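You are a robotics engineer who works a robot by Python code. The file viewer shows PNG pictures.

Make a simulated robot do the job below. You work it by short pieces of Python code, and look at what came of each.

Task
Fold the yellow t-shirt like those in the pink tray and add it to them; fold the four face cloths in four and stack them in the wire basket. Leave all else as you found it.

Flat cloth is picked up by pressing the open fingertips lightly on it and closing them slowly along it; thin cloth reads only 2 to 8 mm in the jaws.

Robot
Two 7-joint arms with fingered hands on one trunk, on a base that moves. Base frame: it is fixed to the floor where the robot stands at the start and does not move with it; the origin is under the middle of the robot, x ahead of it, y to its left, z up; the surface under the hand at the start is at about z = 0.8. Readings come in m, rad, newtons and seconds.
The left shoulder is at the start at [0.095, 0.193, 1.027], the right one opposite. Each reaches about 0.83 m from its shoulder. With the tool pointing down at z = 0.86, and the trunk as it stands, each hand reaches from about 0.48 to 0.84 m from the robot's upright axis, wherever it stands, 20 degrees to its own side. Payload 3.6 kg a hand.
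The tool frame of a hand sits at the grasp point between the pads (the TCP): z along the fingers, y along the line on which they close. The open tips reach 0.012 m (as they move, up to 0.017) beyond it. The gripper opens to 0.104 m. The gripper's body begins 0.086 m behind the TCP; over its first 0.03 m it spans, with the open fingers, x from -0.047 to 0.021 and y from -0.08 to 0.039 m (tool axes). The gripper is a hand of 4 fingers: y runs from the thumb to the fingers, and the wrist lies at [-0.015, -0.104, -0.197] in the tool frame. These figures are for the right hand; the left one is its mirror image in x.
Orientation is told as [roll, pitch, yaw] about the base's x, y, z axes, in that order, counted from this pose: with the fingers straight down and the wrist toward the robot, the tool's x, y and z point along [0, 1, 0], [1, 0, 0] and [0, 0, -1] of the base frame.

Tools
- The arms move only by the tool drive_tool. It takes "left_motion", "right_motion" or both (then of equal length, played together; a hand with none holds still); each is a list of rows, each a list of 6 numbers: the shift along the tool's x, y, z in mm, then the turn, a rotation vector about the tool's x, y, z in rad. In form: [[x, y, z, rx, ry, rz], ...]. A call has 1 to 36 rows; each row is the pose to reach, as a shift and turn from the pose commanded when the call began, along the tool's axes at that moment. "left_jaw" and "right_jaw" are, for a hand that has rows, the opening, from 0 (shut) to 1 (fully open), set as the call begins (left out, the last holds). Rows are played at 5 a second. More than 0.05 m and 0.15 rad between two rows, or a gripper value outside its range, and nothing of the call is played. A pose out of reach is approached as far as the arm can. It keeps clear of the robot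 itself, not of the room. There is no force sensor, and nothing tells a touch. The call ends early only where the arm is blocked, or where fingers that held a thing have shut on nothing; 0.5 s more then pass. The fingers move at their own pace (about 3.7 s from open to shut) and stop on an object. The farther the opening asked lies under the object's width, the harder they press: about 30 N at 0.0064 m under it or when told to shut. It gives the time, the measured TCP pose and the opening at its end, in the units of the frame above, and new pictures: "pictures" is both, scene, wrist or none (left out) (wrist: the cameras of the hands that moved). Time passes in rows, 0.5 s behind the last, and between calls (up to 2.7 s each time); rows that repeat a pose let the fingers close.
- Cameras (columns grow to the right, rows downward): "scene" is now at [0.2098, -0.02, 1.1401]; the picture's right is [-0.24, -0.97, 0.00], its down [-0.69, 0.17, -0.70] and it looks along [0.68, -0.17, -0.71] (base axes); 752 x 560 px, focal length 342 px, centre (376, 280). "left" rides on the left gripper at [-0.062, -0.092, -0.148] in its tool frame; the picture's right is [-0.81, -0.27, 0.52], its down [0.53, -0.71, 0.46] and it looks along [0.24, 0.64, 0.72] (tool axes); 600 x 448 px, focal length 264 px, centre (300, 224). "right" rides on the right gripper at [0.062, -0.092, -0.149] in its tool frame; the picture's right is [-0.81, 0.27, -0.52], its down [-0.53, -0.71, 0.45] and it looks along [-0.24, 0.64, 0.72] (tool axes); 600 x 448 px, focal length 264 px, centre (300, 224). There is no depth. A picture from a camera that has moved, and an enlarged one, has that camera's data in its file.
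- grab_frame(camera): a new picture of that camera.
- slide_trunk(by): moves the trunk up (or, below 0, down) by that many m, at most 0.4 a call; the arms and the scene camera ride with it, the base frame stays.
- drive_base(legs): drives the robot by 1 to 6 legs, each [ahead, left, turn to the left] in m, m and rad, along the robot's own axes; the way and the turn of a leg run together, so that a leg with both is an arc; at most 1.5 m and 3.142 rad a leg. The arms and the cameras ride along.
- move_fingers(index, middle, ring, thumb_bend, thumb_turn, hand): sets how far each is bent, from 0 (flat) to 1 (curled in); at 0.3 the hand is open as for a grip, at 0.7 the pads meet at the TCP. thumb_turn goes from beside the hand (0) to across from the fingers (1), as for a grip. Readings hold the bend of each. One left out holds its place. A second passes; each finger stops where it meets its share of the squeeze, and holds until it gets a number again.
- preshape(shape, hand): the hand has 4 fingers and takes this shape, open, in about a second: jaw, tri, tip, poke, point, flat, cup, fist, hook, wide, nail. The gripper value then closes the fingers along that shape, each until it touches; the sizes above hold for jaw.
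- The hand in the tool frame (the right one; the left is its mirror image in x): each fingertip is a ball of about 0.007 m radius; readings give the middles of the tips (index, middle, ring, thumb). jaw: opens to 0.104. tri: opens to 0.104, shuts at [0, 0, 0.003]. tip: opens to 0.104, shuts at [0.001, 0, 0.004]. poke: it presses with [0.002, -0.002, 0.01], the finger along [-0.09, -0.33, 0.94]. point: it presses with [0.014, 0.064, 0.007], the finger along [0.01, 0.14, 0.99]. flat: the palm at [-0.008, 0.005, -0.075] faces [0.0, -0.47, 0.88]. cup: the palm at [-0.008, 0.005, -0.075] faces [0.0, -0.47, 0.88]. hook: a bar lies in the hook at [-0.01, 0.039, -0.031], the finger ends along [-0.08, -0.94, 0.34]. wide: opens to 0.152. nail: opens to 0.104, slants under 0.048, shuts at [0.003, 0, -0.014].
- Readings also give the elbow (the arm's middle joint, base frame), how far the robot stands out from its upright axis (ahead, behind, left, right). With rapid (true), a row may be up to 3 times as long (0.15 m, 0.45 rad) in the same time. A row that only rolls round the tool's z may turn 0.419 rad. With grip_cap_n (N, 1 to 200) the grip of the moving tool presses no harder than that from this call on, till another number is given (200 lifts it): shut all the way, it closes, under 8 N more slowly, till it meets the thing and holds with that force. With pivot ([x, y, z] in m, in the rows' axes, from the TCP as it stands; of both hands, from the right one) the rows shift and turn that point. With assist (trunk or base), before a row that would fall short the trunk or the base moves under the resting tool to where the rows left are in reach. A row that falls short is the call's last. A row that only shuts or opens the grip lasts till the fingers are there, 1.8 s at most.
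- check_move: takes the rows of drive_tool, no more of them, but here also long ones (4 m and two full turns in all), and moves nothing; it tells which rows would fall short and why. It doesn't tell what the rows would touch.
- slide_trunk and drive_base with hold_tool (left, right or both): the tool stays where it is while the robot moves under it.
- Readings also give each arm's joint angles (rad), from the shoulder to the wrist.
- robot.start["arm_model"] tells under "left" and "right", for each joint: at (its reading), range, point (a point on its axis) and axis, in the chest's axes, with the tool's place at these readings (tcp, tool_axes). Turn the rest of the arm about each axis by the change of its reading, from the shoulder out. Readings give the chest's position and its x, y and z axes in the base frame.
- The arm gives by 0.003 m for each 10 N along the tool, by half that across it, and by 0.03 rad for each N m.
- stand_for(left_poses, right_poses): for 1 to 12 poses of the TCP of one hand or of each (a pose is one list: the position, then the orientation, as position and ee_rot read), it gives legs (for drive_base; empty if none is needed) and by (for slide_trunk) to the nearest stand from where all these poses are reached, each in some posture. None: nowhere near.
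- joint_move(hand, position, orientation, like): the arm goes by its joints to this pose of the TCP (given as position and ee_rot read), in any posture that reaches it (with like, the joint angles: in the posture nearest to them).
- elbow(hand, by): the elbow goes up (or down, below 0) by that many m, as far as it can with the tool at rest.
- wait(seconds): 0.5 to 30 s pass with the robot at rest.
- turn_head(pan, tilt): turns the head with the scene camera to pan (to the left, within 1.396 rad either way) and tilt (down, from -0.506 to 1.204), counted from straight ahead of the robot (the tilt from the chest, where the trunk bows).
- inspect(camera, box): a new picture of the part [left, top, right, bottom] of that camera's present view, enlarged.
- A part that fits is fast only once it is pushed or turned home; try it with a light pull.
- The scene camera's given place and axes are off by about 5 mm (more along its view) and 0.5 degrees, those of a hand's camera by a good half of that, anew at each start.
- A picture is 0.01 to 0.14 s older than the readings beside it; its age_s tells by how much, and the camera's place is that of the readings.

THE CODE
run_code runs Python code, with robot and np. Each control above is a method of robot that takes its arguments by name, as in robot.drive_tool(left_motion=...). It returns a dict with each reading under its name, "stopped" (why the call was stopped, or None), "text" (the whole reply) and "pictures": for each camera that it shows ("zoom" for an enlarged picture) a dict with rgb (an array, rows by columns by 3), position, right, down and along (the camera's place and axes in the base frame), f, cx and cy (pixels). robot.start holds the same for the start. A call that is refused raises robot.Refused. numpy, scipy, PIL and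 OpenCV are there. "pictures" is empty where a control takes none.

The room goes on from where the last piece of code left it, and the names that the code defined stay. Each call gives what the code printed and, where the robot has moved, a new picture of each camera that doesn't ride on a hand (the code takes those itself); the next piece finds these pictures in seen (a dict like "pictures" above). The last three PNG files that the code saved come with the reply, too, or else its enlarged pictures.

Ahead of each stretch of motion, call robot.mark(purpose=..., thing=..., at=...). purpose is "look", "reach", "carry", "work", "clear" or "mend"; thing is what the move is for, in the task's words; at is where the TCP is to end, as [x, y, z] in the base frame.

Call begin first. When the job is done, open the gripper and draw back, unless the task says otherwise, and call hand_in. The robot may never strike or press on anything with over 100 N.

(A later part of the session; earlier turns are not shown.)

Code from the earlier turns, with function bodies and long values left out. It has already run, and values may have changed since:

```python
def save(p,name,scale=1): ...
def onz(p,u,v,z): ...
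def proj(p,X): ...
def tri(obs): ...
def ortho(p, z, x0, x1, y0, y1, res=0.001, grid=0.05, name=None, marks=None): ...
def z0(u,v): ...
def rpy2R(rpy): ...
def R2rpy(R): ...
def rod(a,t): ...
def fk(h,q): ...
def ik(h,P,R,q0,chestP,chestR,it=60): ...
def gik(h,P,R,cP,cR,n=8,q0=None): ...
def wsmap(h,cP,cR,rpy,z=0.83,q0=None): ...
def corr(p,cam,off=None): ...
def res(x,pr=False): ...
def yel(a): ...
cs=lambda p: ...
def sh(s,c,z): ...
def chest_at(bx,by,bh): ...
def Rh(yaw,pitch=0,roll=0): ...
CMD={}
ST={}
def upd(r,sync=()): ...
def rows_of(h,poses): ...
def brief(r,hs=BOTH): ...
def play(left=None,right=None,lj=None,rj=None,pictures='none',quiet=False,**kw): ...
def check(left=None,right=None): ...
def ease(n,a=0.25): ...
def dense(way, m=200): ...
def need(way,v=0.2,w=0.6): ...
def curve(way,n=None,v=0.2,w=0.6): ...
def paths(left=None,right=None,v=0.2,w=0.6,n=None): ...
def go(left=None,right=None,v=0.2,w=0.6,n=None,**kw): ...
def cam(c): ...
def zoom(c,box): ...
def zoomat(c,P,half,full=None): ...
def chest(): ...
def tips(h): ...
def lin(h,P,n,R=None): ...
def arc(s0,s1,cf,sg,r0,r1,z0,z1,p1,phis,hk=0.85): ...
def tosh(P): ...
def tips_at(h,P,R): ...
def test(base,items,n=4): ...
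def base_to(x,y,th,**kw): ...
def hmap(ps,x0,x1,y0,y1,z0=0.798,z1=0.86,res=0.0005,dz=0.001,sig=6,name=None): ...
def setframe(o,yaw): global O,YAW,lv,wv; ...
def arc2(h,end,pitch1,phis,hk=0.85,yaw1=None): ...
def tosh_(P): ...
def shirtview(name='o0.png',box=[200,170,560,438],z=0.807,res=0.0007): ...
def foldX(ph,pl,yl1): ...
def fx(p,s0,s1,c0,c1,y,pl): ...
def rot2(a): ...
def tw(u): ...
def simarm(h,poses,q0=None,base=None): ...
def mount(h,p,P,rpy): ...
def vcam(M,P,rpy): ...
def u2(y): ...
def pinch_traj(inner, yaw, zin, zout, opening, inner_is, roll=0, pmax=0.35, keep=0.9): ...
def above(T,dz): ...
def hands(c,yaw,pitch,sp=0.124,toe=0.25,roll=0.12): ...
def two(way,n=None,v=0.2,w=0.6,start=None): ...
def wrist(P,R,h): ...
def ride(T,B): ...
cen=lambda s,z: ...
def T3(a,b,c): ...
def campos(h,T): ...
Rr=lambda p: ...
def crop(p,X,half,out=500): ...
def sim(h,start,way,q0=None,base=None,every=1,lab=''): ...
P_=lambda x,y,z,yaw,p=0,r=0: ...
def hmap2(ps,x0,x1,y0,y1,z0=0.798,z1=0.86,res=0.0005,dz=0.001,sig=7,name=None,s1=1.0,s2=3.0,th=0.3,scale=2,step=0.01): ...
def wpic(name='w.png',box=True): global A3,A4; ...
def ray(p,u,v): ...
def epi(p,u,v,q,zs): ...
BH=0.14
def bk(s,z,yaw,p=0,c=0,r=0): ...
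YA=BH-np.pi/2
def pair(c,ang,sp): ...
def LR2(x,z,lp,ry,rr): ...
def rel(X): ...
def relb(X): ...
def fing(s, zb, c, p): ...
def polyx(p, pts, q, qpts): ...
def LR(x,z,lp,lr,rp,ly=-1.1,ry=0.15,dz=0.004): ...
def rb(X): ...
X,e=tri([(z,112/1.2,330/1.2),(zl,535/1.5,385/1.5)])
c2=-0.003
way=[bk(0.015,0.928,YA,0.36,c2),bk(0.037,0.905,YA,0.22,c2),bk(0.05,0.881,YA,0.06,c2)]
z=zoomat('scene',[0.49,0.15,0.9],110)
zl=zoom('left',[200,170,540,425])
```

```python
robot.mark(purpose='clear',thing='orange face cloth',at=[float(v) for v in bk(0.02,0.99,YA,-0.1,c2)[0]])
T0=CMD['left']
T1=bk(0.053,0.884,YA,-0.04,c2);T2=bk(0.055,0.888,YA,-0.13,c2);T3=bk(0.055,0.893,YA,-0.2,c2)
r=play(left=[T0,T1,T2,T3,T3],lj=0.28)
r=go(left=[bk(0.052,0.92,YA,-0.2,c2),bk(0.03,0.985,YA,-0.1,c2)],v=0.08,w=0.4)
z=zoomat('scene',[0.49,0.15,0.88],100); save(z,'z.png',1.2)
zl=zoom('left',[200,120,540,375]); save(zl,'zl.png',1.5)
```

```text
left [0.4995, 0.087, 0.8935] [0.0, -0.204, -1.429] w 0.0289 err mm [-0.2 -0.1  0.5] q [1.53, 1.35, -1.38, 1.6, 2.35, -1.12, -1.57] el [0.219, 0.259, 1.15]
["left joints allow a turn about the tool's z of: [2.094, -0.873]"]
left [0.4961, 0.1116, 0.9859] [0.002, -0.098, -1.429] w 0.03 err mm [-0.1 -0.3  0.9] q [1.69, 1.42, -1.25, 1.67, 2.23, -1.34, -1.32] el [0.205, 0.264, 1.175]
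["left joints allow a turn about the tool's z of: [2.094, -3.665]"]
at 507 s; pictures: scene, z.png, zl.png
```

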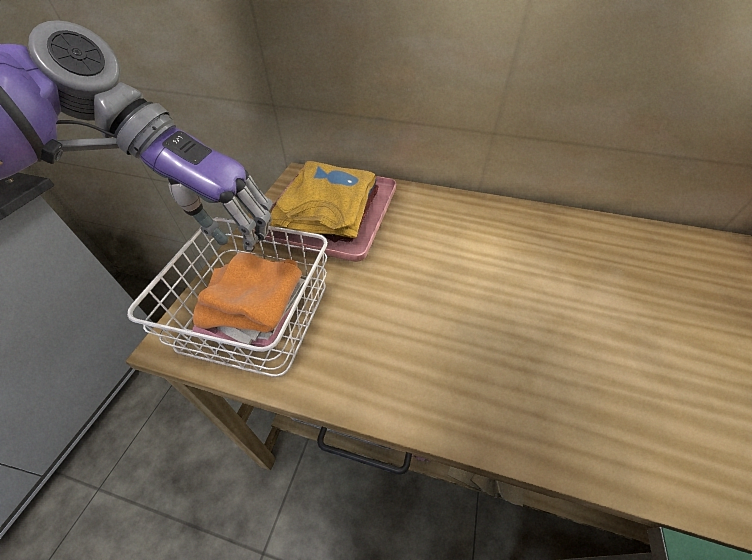

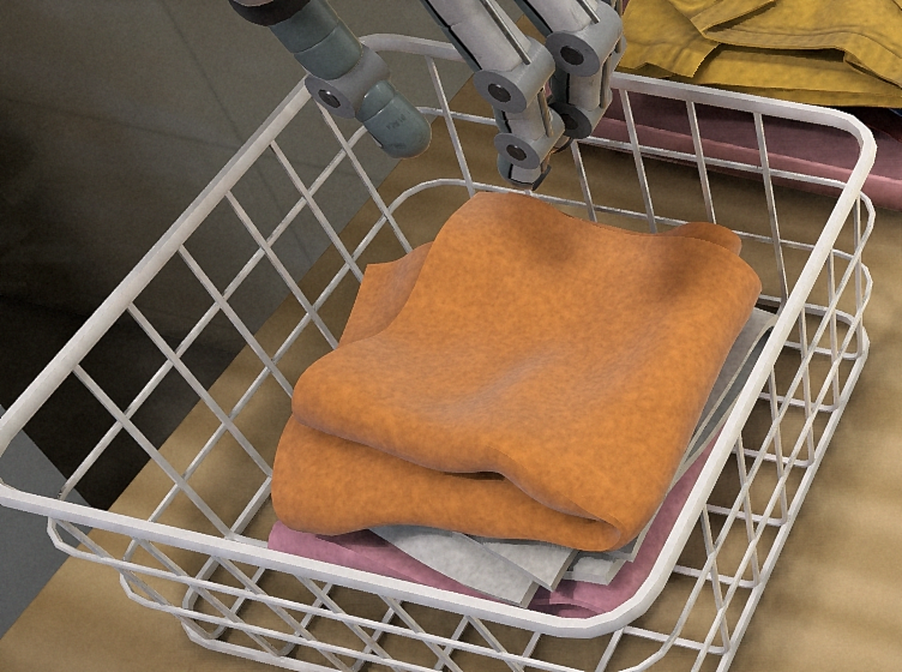

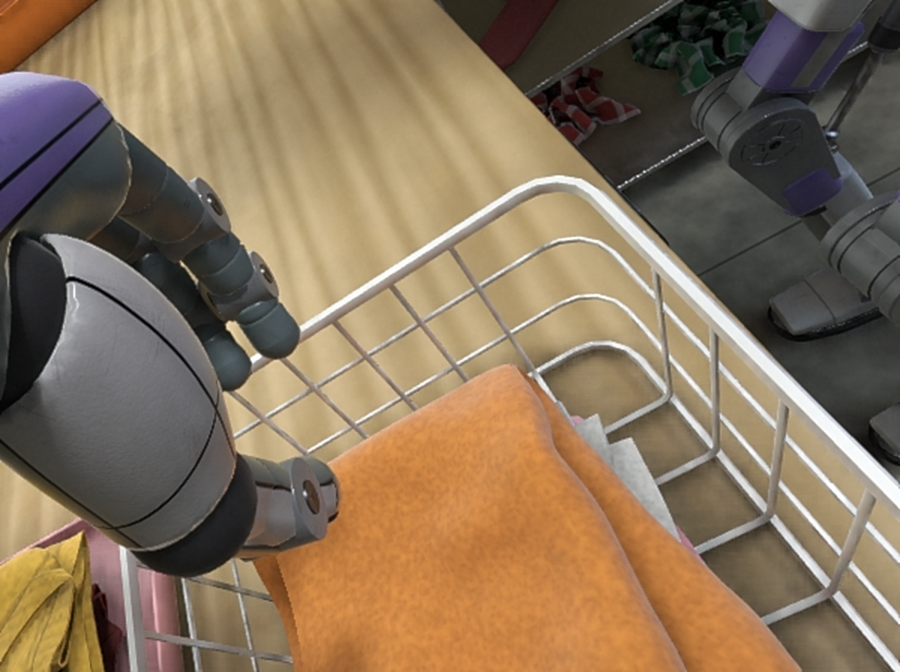

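```python
zl2=zoom('left',[200,220,540,448]); save(zl2,'zl.png',1.6)
hm=hmap2([z,zl2],0.41,0.60,0.04,0.24,res=0.001,z0=0.83,z1=0.93,scale=4,step=0.01,name='h.png')
```

```text
at 507 s; pictures: zl.png, h.png
```

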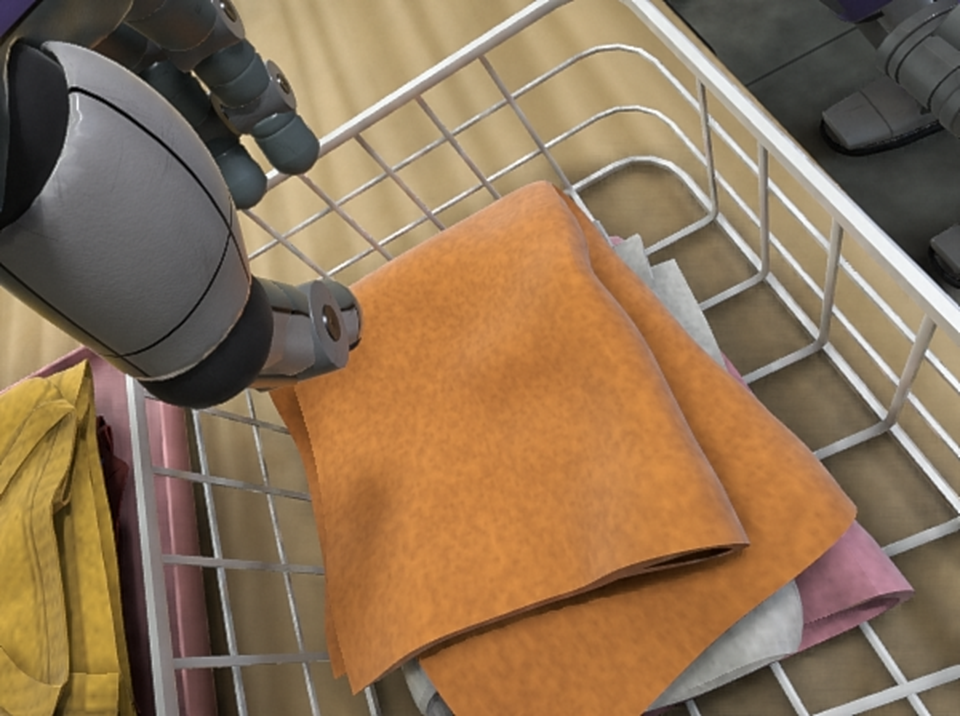

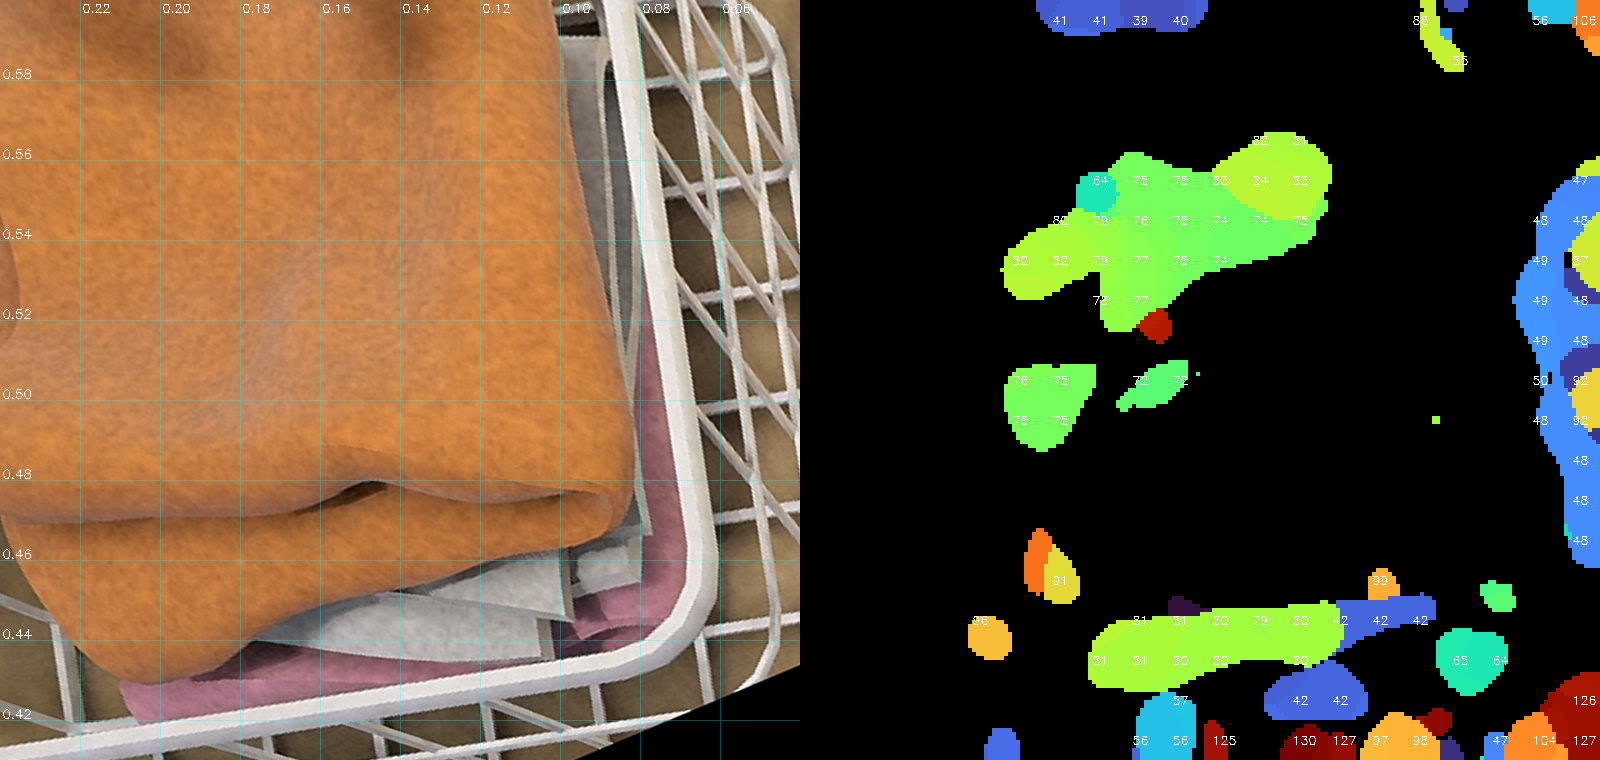

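```python
for nm,a,b in [('top FL',(480,194),(355,694)),('top NL',(293,410),(748,544)),('bot NL',(277,520),(856,512)),('NR',(622,535),(550,183))]:
    X,e=tri([(z,a[0]/1.2,a[1]/1.2),(zl2,b[0]/1.6,b[1]/1.6)]); print(nm,rb(X),e)
for zz in [0.85,0.86,0.87,0.88]:
    print('bot FL',rb(onz(z,366/1.2,265/1.2,zz)),'FR',rb(onz(z,760/1.2,285/1.2,zz)),rb(onz(z,738/1.2,235/1.2,zz)))
A=cam('left'); save(A,'l.png',1.5)
ortho(z,0.872,0.39,0.61,0.03,0.25,res=0.0003,grid=0.02,name='o.png')
```

```text
top FL [-0.041  0.069  0.874] [0.0004, 0.0004]
top NL [-0.043 -0.049  0.883] [0.0012, 0.0012]
bot NL [-0.042 -0.076  0.857] [0.0002, 0.0002]
NR [ 0.078 -0.055  0.864] [0.0001, 0.0001]
bot FL [-0.084  0.041  0.85 ] FR [0.071 0.072 0.85 ] [0.052 0.094 0.85 ]
bot FL [-0.075  0.034  0.86 ] FR [0.077 0.064 0.86 ] [0.058 0.086 0.86 ]
bot FL [-0.067  0.027  0.87 ] FR [0.082 0.056 0.87 ] [0.063 0.078 0.87 ]
bot FL [-0.058  0.02   0.88 ] FR [0.087 0.048 0.88 ] [0.069 0.069 0.88 ]
at 507 s; pictures: l.png, o.png
```

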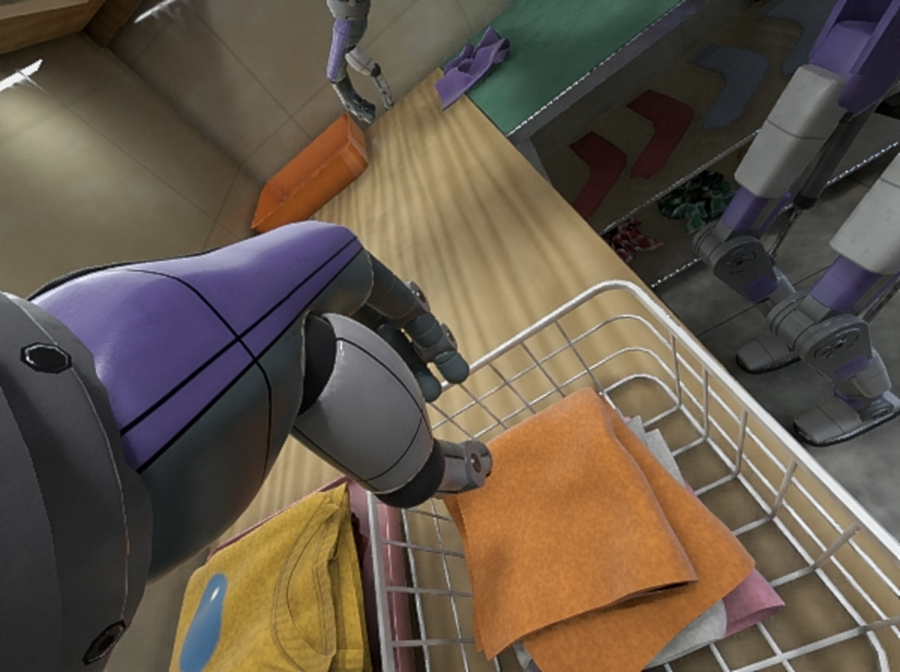

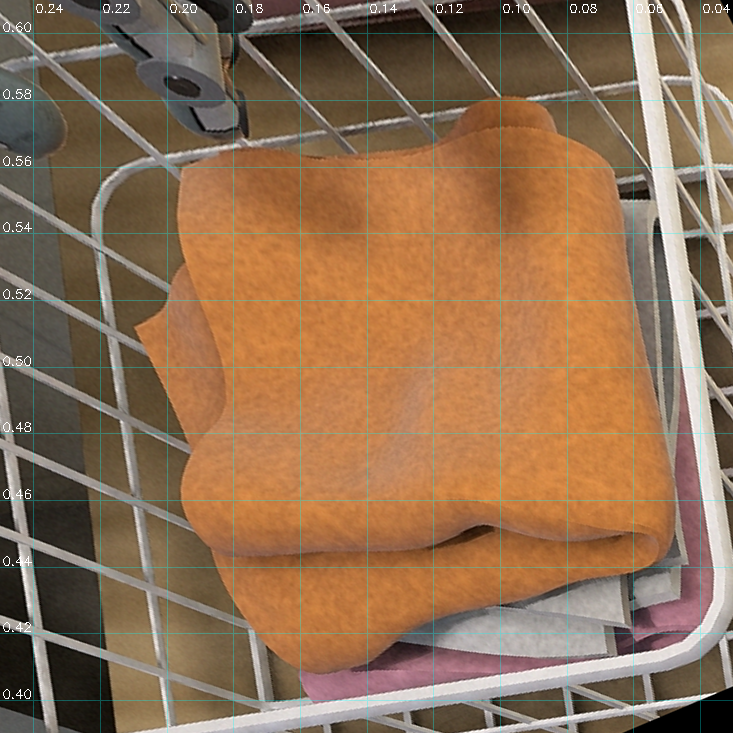

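```python
Pn=bk(-0.015,0.875,YA,0,-0.045)[0]
za=zoomat('scene',Pn,45); zb=zoomat('left',Pn,80)
save(za,'za.png',1.2); save(zb,'zb.png',1.5)
hm=hmap2([za,zb],0.40,0.50,0.09,0.21,res=0.0004,z0=0.84,z1=0.90,scale=2.5,step=0.008,name='h.png') if False else hmap2([za,zb],0.40,0.50,0.09,0.21,res=0.0005,z0=0.84,z1=0.90,scale=3,step=0.008,name='h.png')
# thumb outline in the plane of the hand
def onplane(p,u,v,X0,n):
    d=np.array(p['along'])+np.array(p['right'])*(u-p['cx'])/p['f']+np.array(p['down'])*(v-p['cy'])/p['f']
    o=np.array(p['position']); t=((X0-o)@n)/(d@n); return o+t*d
P0,R0=CMD['left']
for nm,(u,v) in dict(tip=(405,132),ipo=(308,85),ipc=(330,97),prox=(268,35),base=(235,5)).items():
    X=onplane(z,u/1.2,v/1.2,P0,R0[:,0]); print(nm,np.round(R0.T@(X-P0),3))
print(ST['left_fingertips'])
```

```text
tip [ 0.    -0.019 -0.   ]
ipo [ 0.    -0.045 -0.015]
ipc [-0.    -0.04  -0.012]
prox [-0.    -0.049 -0.034]
base [-0.    -0.054 -0.044]
[[-0.0055, 0.0222, 0.0044], [0.0116, 0.0205, 0.0041], [0.0271, 0.0218, 0.0011], [0.0007, -0.0219, 0.0028]]
at 507 s; pictures: za.png, zb.png, h.png
```

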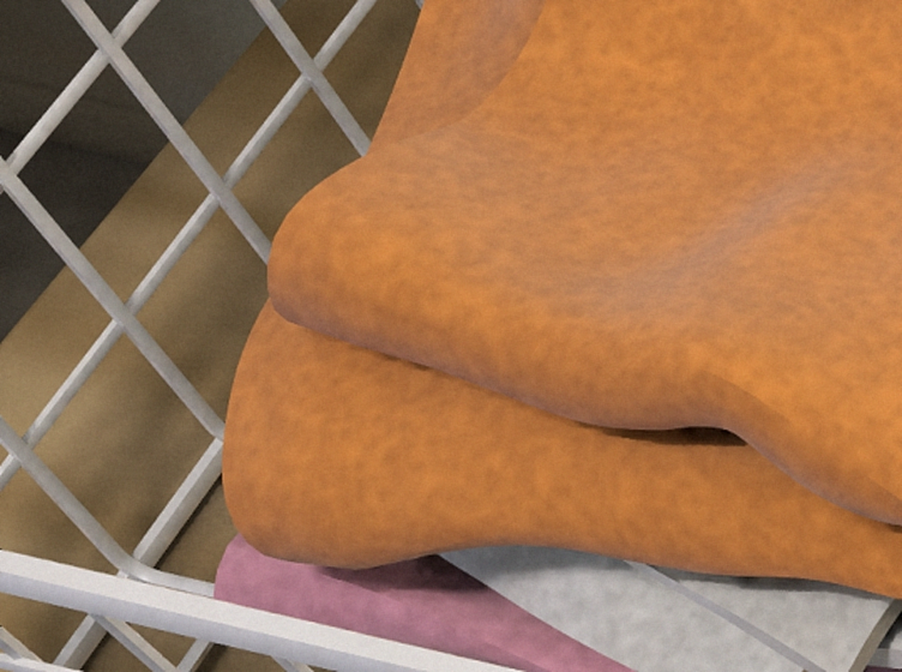

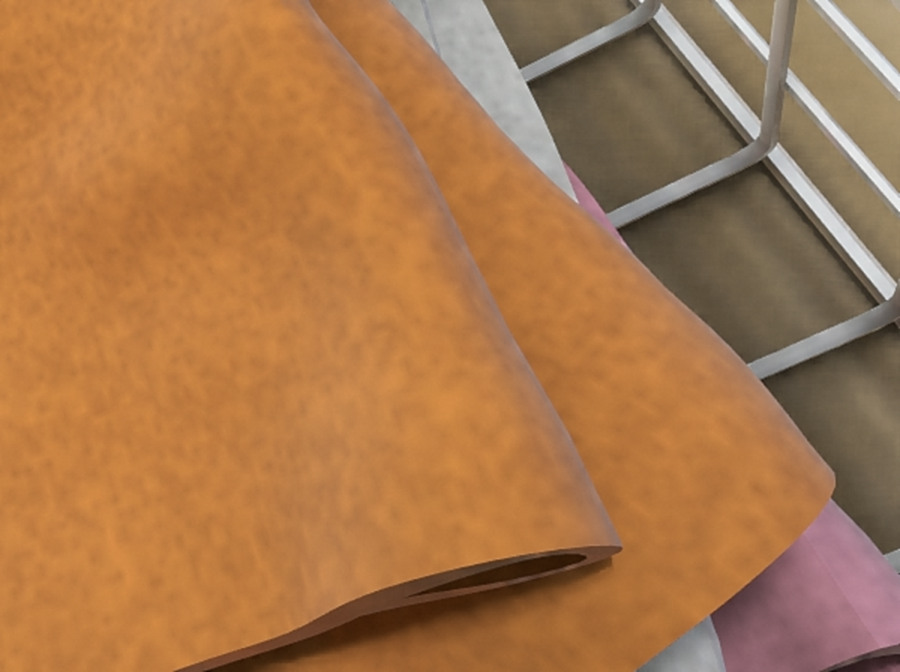

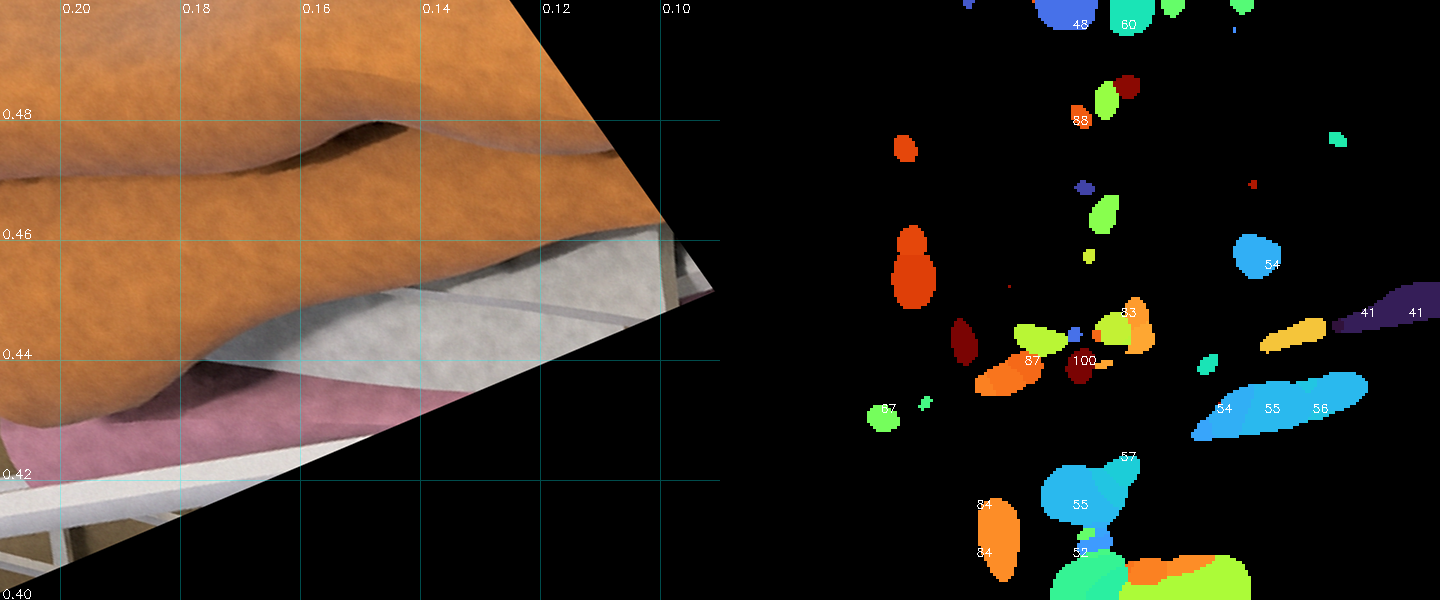

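```python
for (u,v) in [(150,530),(300,567),(450,603)]:
    print('near rim inner',rb(onz(z,u/1.2,v/1.2,0.909)))
def sc(s,c,zz,dyaw=0,p=0,r=0):
    T=bk(s,zz,YA,0,c); return (T[0],Rh(BH+dyaw,p,r))
Ta=sc(-0.012,-0.041,0.872,-0.08,0.17)
Tb=sc(-0.016,-0.056,0.882,0.14,0.2)
sim('left',CMD['left'],[sc(0.01,-0.02,0.97,-0.8,0.05),above(Ta,0.05),Ta,Tb,above(Tb,0.1)],every=3)
print(check(left=[sc(0.01,-0.02,0.97,-0.8,0.05),above(Ta,0.05),Ta,Tb,above(Tb,0.1)]))
```

```text
near rim inner [-0.037 -0.113  0.909]
near rim inner [ 0.014 -0.113  0.909]
near rim inner [ 0.063 -0.112  0.909]
 l [0.477 0.129 0.97 ] [ 0.    0.05 -0.66] maxerr 0.0003 q [ 1.65  1.67 -1.28  2.06  1.78 -0.91 -0.4 ] el [0.132 0.27  1.2  ] minelz 1.176
 l [0.453 0.148 0.922] [0.   0.17 0.06] maxerr 0.0002 q [ 1.56  1.7  -1.35  2.23  1.16 -0.95  0.69] el [0.124 0.269 1.202] minelz 1.201
 l [0.453 0.148 0.872] [0.   0.17 0.06] maxerr 0.0001 q [ 1.49  1.64 -1.45  2.18  1.   -0.84  0.78] el [0.138 0.27  1.192] minelz 1.192
 l [0.437 0.15  0.882] [0.   0.2  0.28] maxerr 0.0001 q [ 1.5   1.67 -1.44  2.25  0.95 -0.97  1.04] el [0.13  0.27  1.196] minelz 1.192
 l [0.437 0.15  0.982] [0.   0.2  0.28] maxerr 0.0004 q [ 1.66  1.74 -1.22  2.31  1.27 -1.22  0.88] el [0.11  0.268 1.21 ] minelz 1.197
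check: every row is in reach
left fingertips at the last pose, as now bent (base frame): [[0.459, 0.15, 0.974], [0.453, 0.166, 0.975], [0.45, 0.183, 0.977], [0.416, 0.144, 0.984]]
every row is in reach
left fingertips at the last pose, as now bent (base frame): [[0.459, 0.15, 0.974], [0.453, 0.166, 0.975], [0.45, 0.183, 0.977], [0.416, 0.144, 0.984]]
at 507 s; pictures: scene
```

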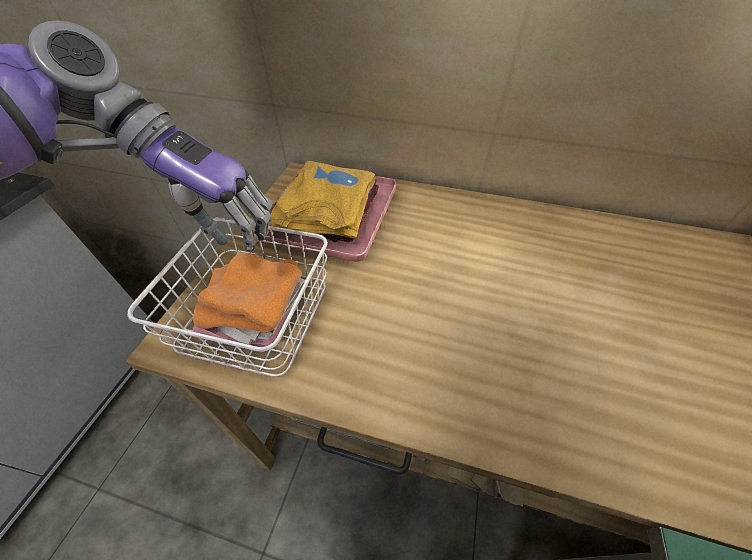

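```python
robot.mark(purpose='mend',thing='orange face cloth',at=[float(v) for v in Ta[0]])
r=go(left=[sc(0.008,-0.022,0.96,-0.75,0.05),above(Ta,0.045),above(Ta,0.022)],v=0.12,w=0.62)
za=zoomat('scene',Ta[0],55); save(za,'za.png',1.2)
zb=zoom('left',[220,190,480,385]); save(zb,'zb.png',1.5)
print([rb(t) for t in tips('left')])
```

```text
left [0.4525, 0.1482, 0.8946] [0.002, 0.169, 0.058] w 0.03 err mm [-0.2  0.   0.6] q [1.56, 1.67, -1.44, 2.21, 1.08, -0.89, 0.74] el [0.13, 0.27, 1.196]
["left joints allow a turn about the tool's z of: [3.491, -2.269]"]
[array([-0.005, -0.021,  0.887]), array([-0.022, -0.021,  0.887]), array([-0.037, -0.018,  0.89 ]), array([-0.013, -0.065,  0.895])]
at 511 s; pictures: scene, za.png, zb.png
```

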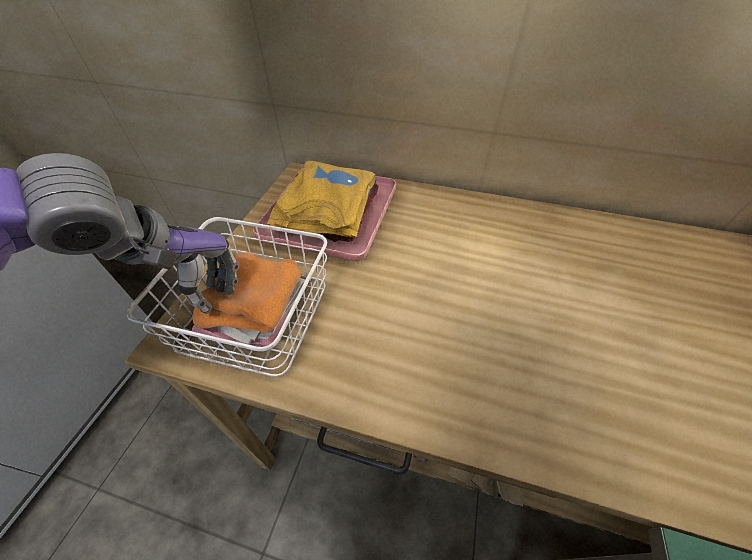

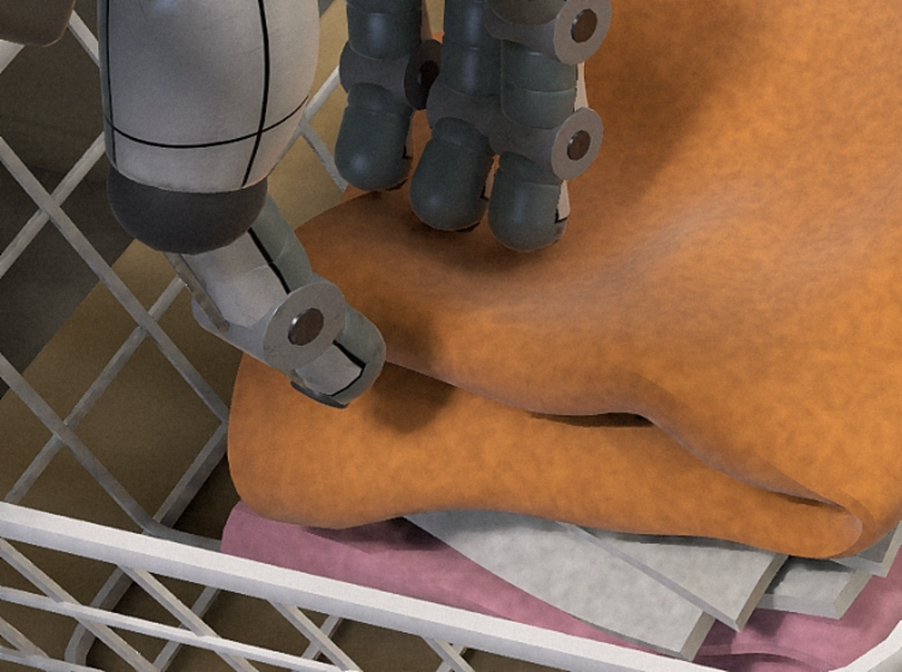

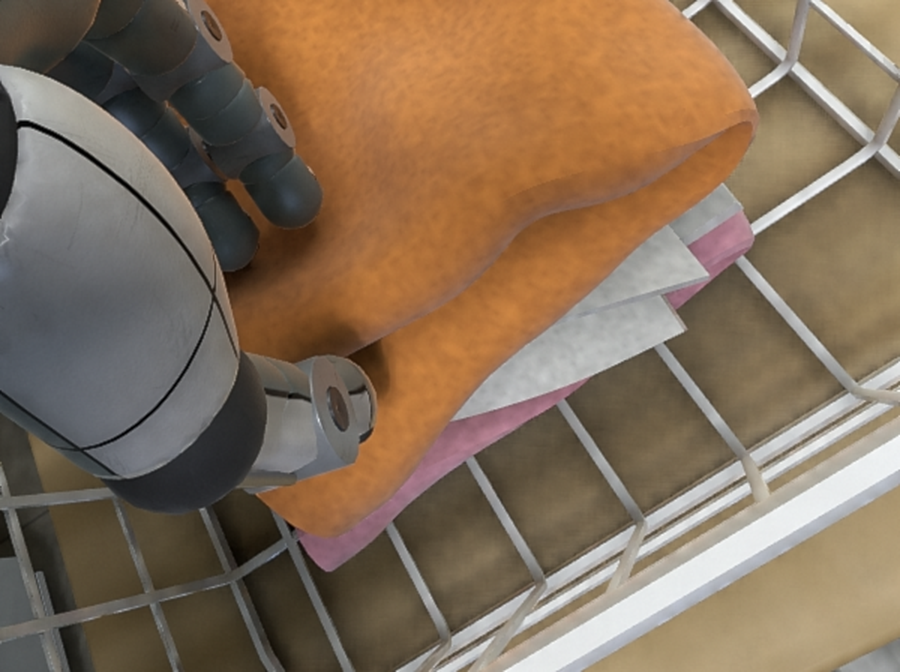

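```python
r=go(left=[above(Ta,0.002)],v=0.04)
za=zoomat('scene',Ta[0],55); save(za,'za.png',1.2)
zb=zoom('left',[220,190,480,385]); save(zb,'zb.png',1.5)
print([rb(t) for t in tips('left')])
```

```text
left [0.4523, 0.1478, 0.8754] [0.002, 0.169, 0.058] w 0.03 err mm [-0.4 -0.4  1.4] q [1.52, 1.65, -1.47, 2.19, 1.01, -0.85, 0.77] el [0.136, 0.27, 1.191]
["left joints allow a turn about the tool's z of: [3.491, -2.269]"]
[array([-0.004, -0.022,  0.868]), array([-0.022, -0.021,  0.868]), array([-0.037, -0.018,  0.871]), array([-0.013, -0.065,  0.876])]
at 512 s; pictures: scene, za.png, zb.png
```

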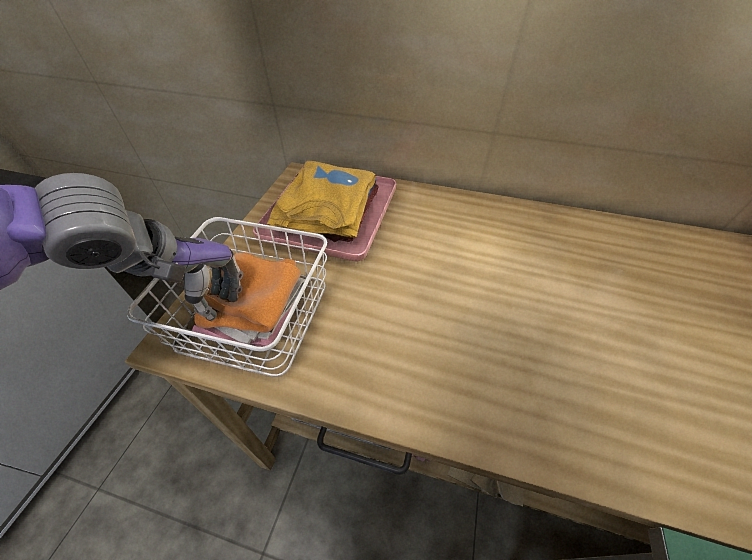

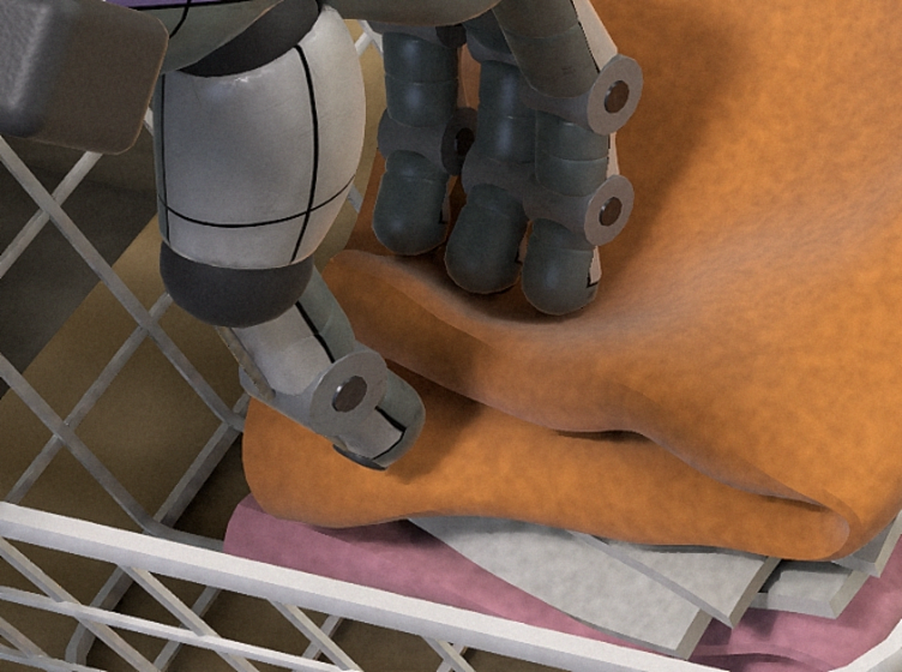

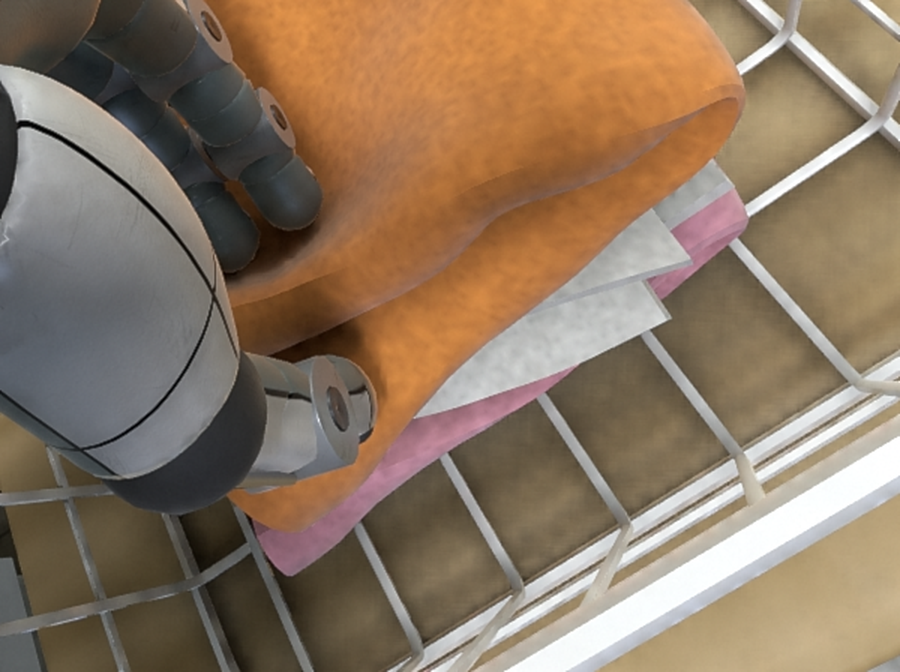

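```python
rows=[sc(-0.012,-0.041+0.0022*k,0.874-0.0006*k,-0.08,0.17-0.012*k) for k in range(1,6)]
r=play(left=rows+[rows[-1]],lj=0,grip_cap_n=30)
print(ST['left_fingertips'])
za=zoomat('scene',Ta[0],55); save(za,'za.png',1.2)
zb=zoom('left',[220,190,480,385]); save(zb,'zb.png',1.5)
print([rb(t) for t in tips('left')])
```

```text
left [0.4631, 0.1496, 0.8726] [0.005, 0.113, 0.058] w 0.0 err mm [-0.5 -0.1  1.6] q [1.51, 1.64, -1.48, 2.18, 0.94, -0.79, 0.82] el [0.137, 0.27, 1.19]
["left joints allow a turn about the tool's z of: [3.491, -2.269]"]
[[-0.0061, 0.0043, 0.0053], [0.0115, 0.0043, 0.005], [0.0272, 0.0006, -0.0002], [0.0012, -0.0121, 0.0047]]
[array([-0.006, -0.027,  0.867]), array([-0.023, -0.026,  0.867]), array([-0.039, -0.028,  0.873]), array([-0.014, -0.043,  0.869])]
at 515 s; pictures: scene, za.png, zb.png
```

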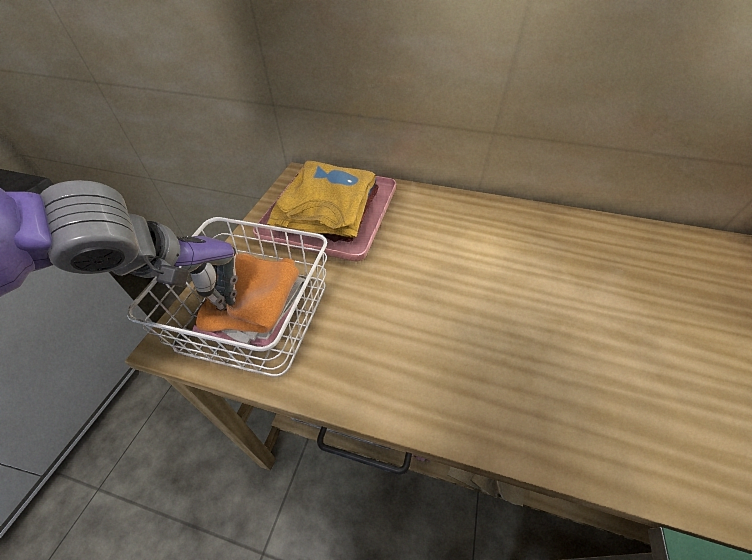

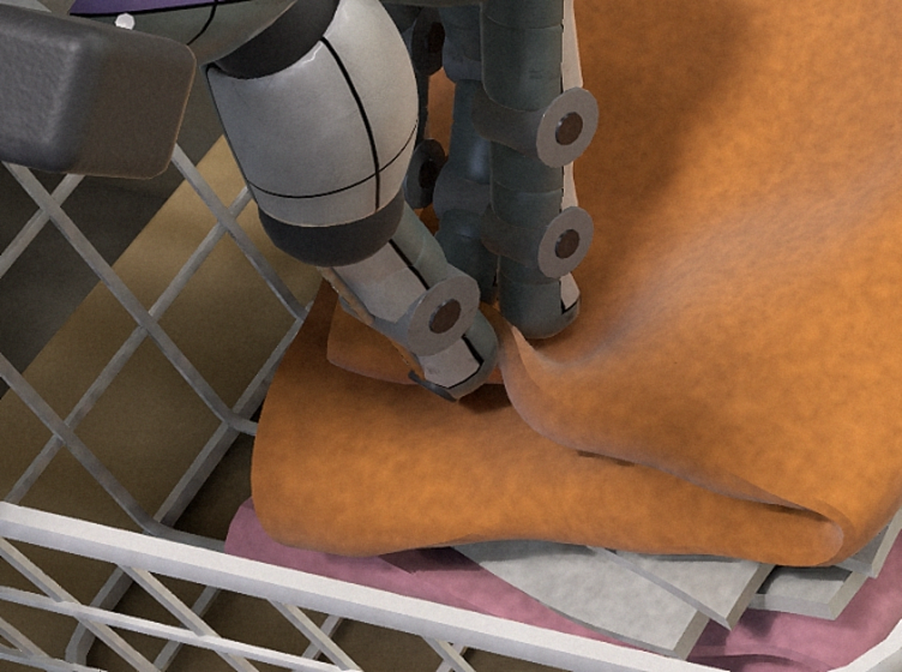

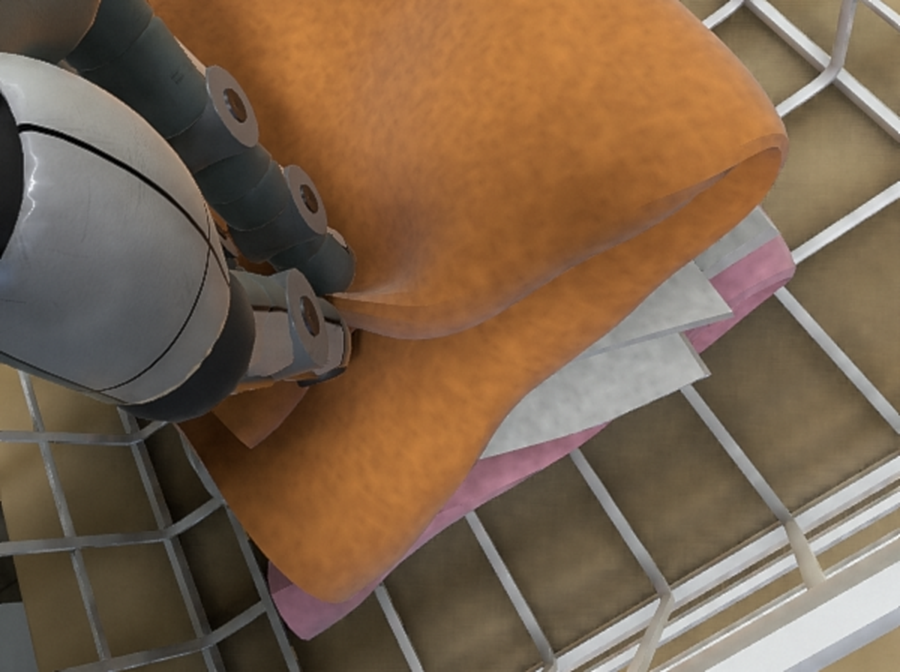

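```python
r=go(left=[sc(-0.012,-0.033,0.886,-0.04,0.1),sc(-0.015,-0.044,0.888,0.07,0.08),sc(-0.018,-0.053,0.884,0.16,0.05)],v=0.035,w=0.3)
print(ST['left_fingertips'])
za=zoomat('scene',[0.49,0.15,0.88],90); save(za,'za.png',1.2)
zb=zoom('left',[200,100,540,400]); save(zb,'zb.png',1.5)
print([rb(t) for t in tips('left')])
```

```text
left [0.4395, 0.152, 0.8846] [0.0, 0.049, 0.3] w 0.0 err mm [-0.5 -0.4  0.6] q [1.5, 1.73, -1.51, 2.34, 0.68, -0.89, 1.24] el [0.114, 0.268, 1.203]
["left joints allow a turn about the tool's z of: [0.524, -1.92]"]
[[-0.0073, 0.0043, 0.0039], [0.0125, 0.0024, 0.004], [0.0272, 0.0006, -0.0002], [0.0015, -0.008, 0.0038]]
[array([-0.011, -0.048,  0.88 ]), array([-0.03 , -0.053,  0.88 ]), array([-0.045, -0.057,  0.885]), array([-0.018, -0.062,  0.881])]
at 517 s; pictures: scene, za.png, zb.png
```

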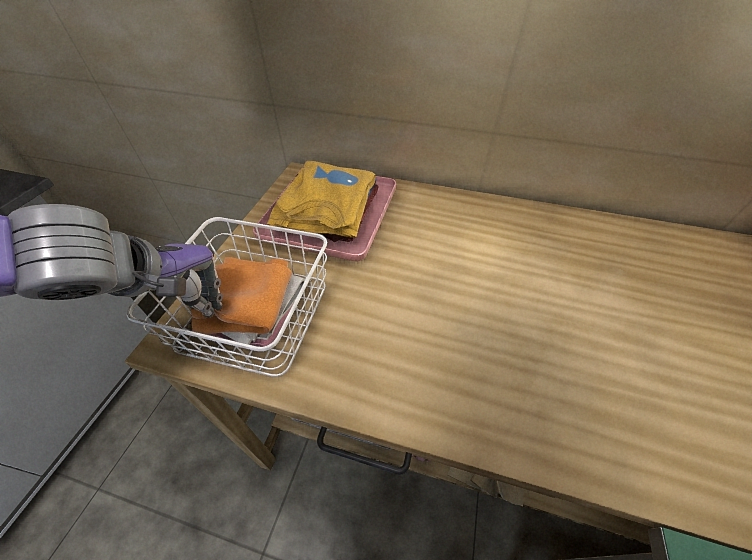

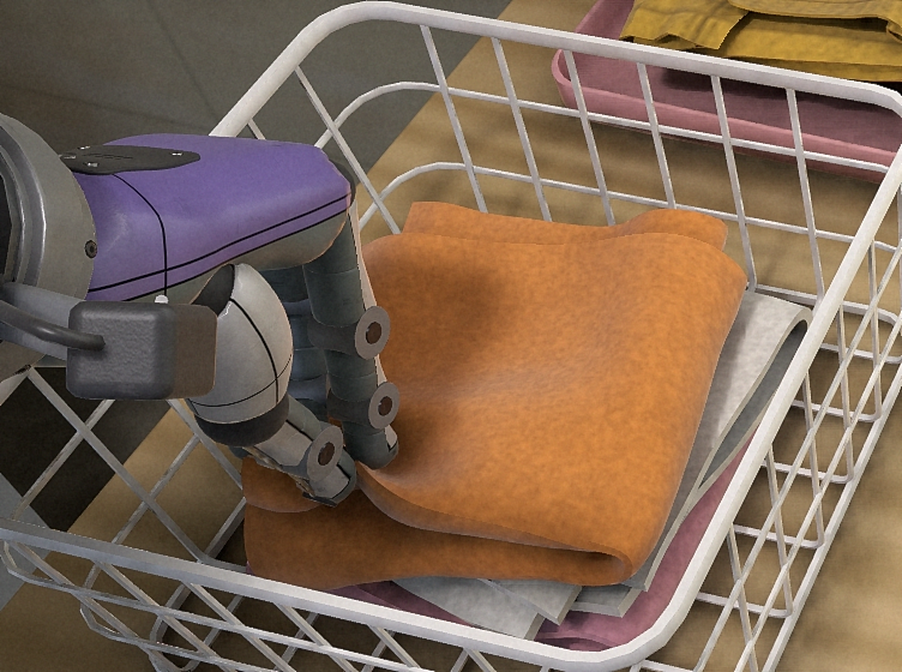

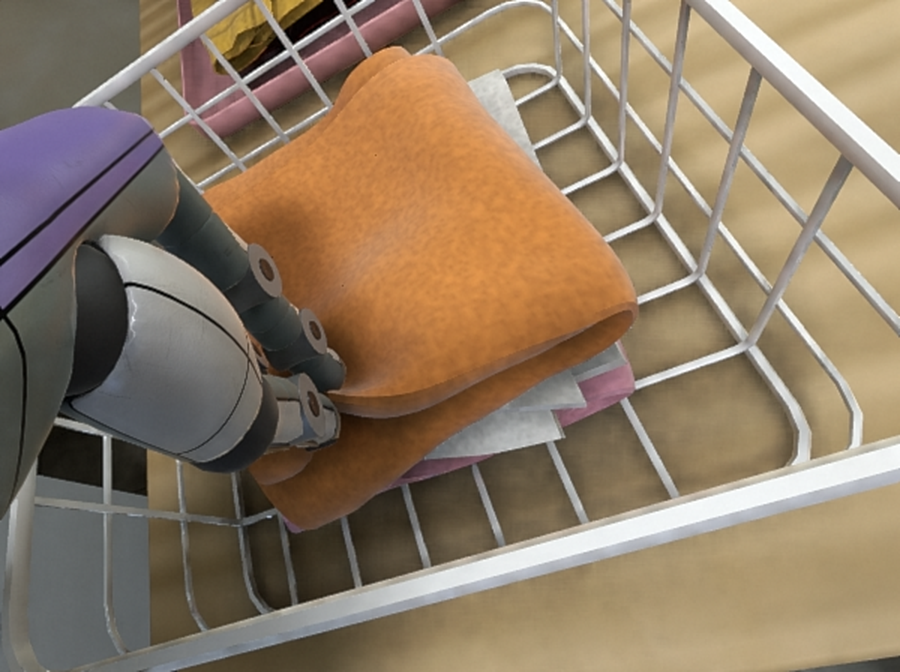

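```python
for nm,a,b in [('bot NL',(255,578),(305,528)),('NR',(626,575),(636,312)),('top NL',(248,478),(255,480)),('FR',(742,272),(445,58))]:
    X,e=tri([(za,a[0]/1.2,a[1]/1.2),(zb,b[0]/1.5,b[1]/1.5)]); print(nm,rb(X),e)
for zz in [0.865,0.875,0.885]:
    print('L2 FL',rb(onz(za,413/1.2,203/1.2,zz)),'L1 edge',rb(onz(za,400/1.2,235/1.2,zz)),rb(onz(za,368/1.2,247/1.2,zz)))
```

```text
bot NL [-0.043 -0.082  0.845] [0.0002, 0.0002]
NR [ 0.075 -0.059  0.862] [0.0009, 0.0009]
top NL [-0.026 -0.077  0.898] [0.0015, 0.0015]
FR [0.063 0.056 0.87 ] [0.001, 0.001]
L2 FL [-0.066  0.059  0.865] L1 edge [-0.062  0.044  0.865] [-0.07   0.037  0.865]
L2 FL [-0.057  0.052  0.875] L1 edge [-0.054  0.037  0.875] [-0.061  0.029  0.875]
L2 FL [-0.049  0.044  0.885] L1 edge [-0.045  0.029  0.885] [-0.053  0.022  0.885]
at 517 s; pictures: none, as the robot has not moved
```

```python
robot.mark(purpose='clear',thing='orange face cloth',at=[0.50,0.03,0.99])
T=CMD['left']
r=play(left=[sc(-0.018,-0.052,0.883,0.16,0.06),sc(-0.018,-0.051,0.883,0.16,0.07),sc(-0.018,-0.050,0.884,0.16,0.08)],lj=0.26)
r=go(left=[sc(-0.017,-0.047,0.915,0.14,0.1),sc(0.0,-0.035,0.965,-0.05,0.08),P_(0.49,0.05,0.99,-0.3,0.05)],v=0.12)
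za=zoomat('scene',[0.49,0.15,0.88],80); save(za,'za.png',1.2)
A=cam('left'); save(A,'l.png',1.5)
```

```text
left [0.4422, 0.1523, 0.8849] [-0.002, 0.077, 0.299] w 0.0296 err mm [-0.8 -0.5  0.9] q [1.5, 1.72, -1.49, 2.32, 0.75, -0.91, 1.19] el [0.118, 0.269, 1.201]
["left joints allow a turn about the tool's z of: [0.524, -1.92]"]
left [0.4896, 0.0494, 0.9906] [0.002, 0.052, -0.298] w 0.0281 err mm [-0.4 -0.6  0.6] q [1.7, 1.52, -1.23, 2.33, 1.28, -1.07, 0.53] el [0.176, 0.269, 1.186]
["left joints allow a turn about the tool's z of: [3.491, -2.269]"]
at 520 s; pictures: scene, za.png, l.png
```

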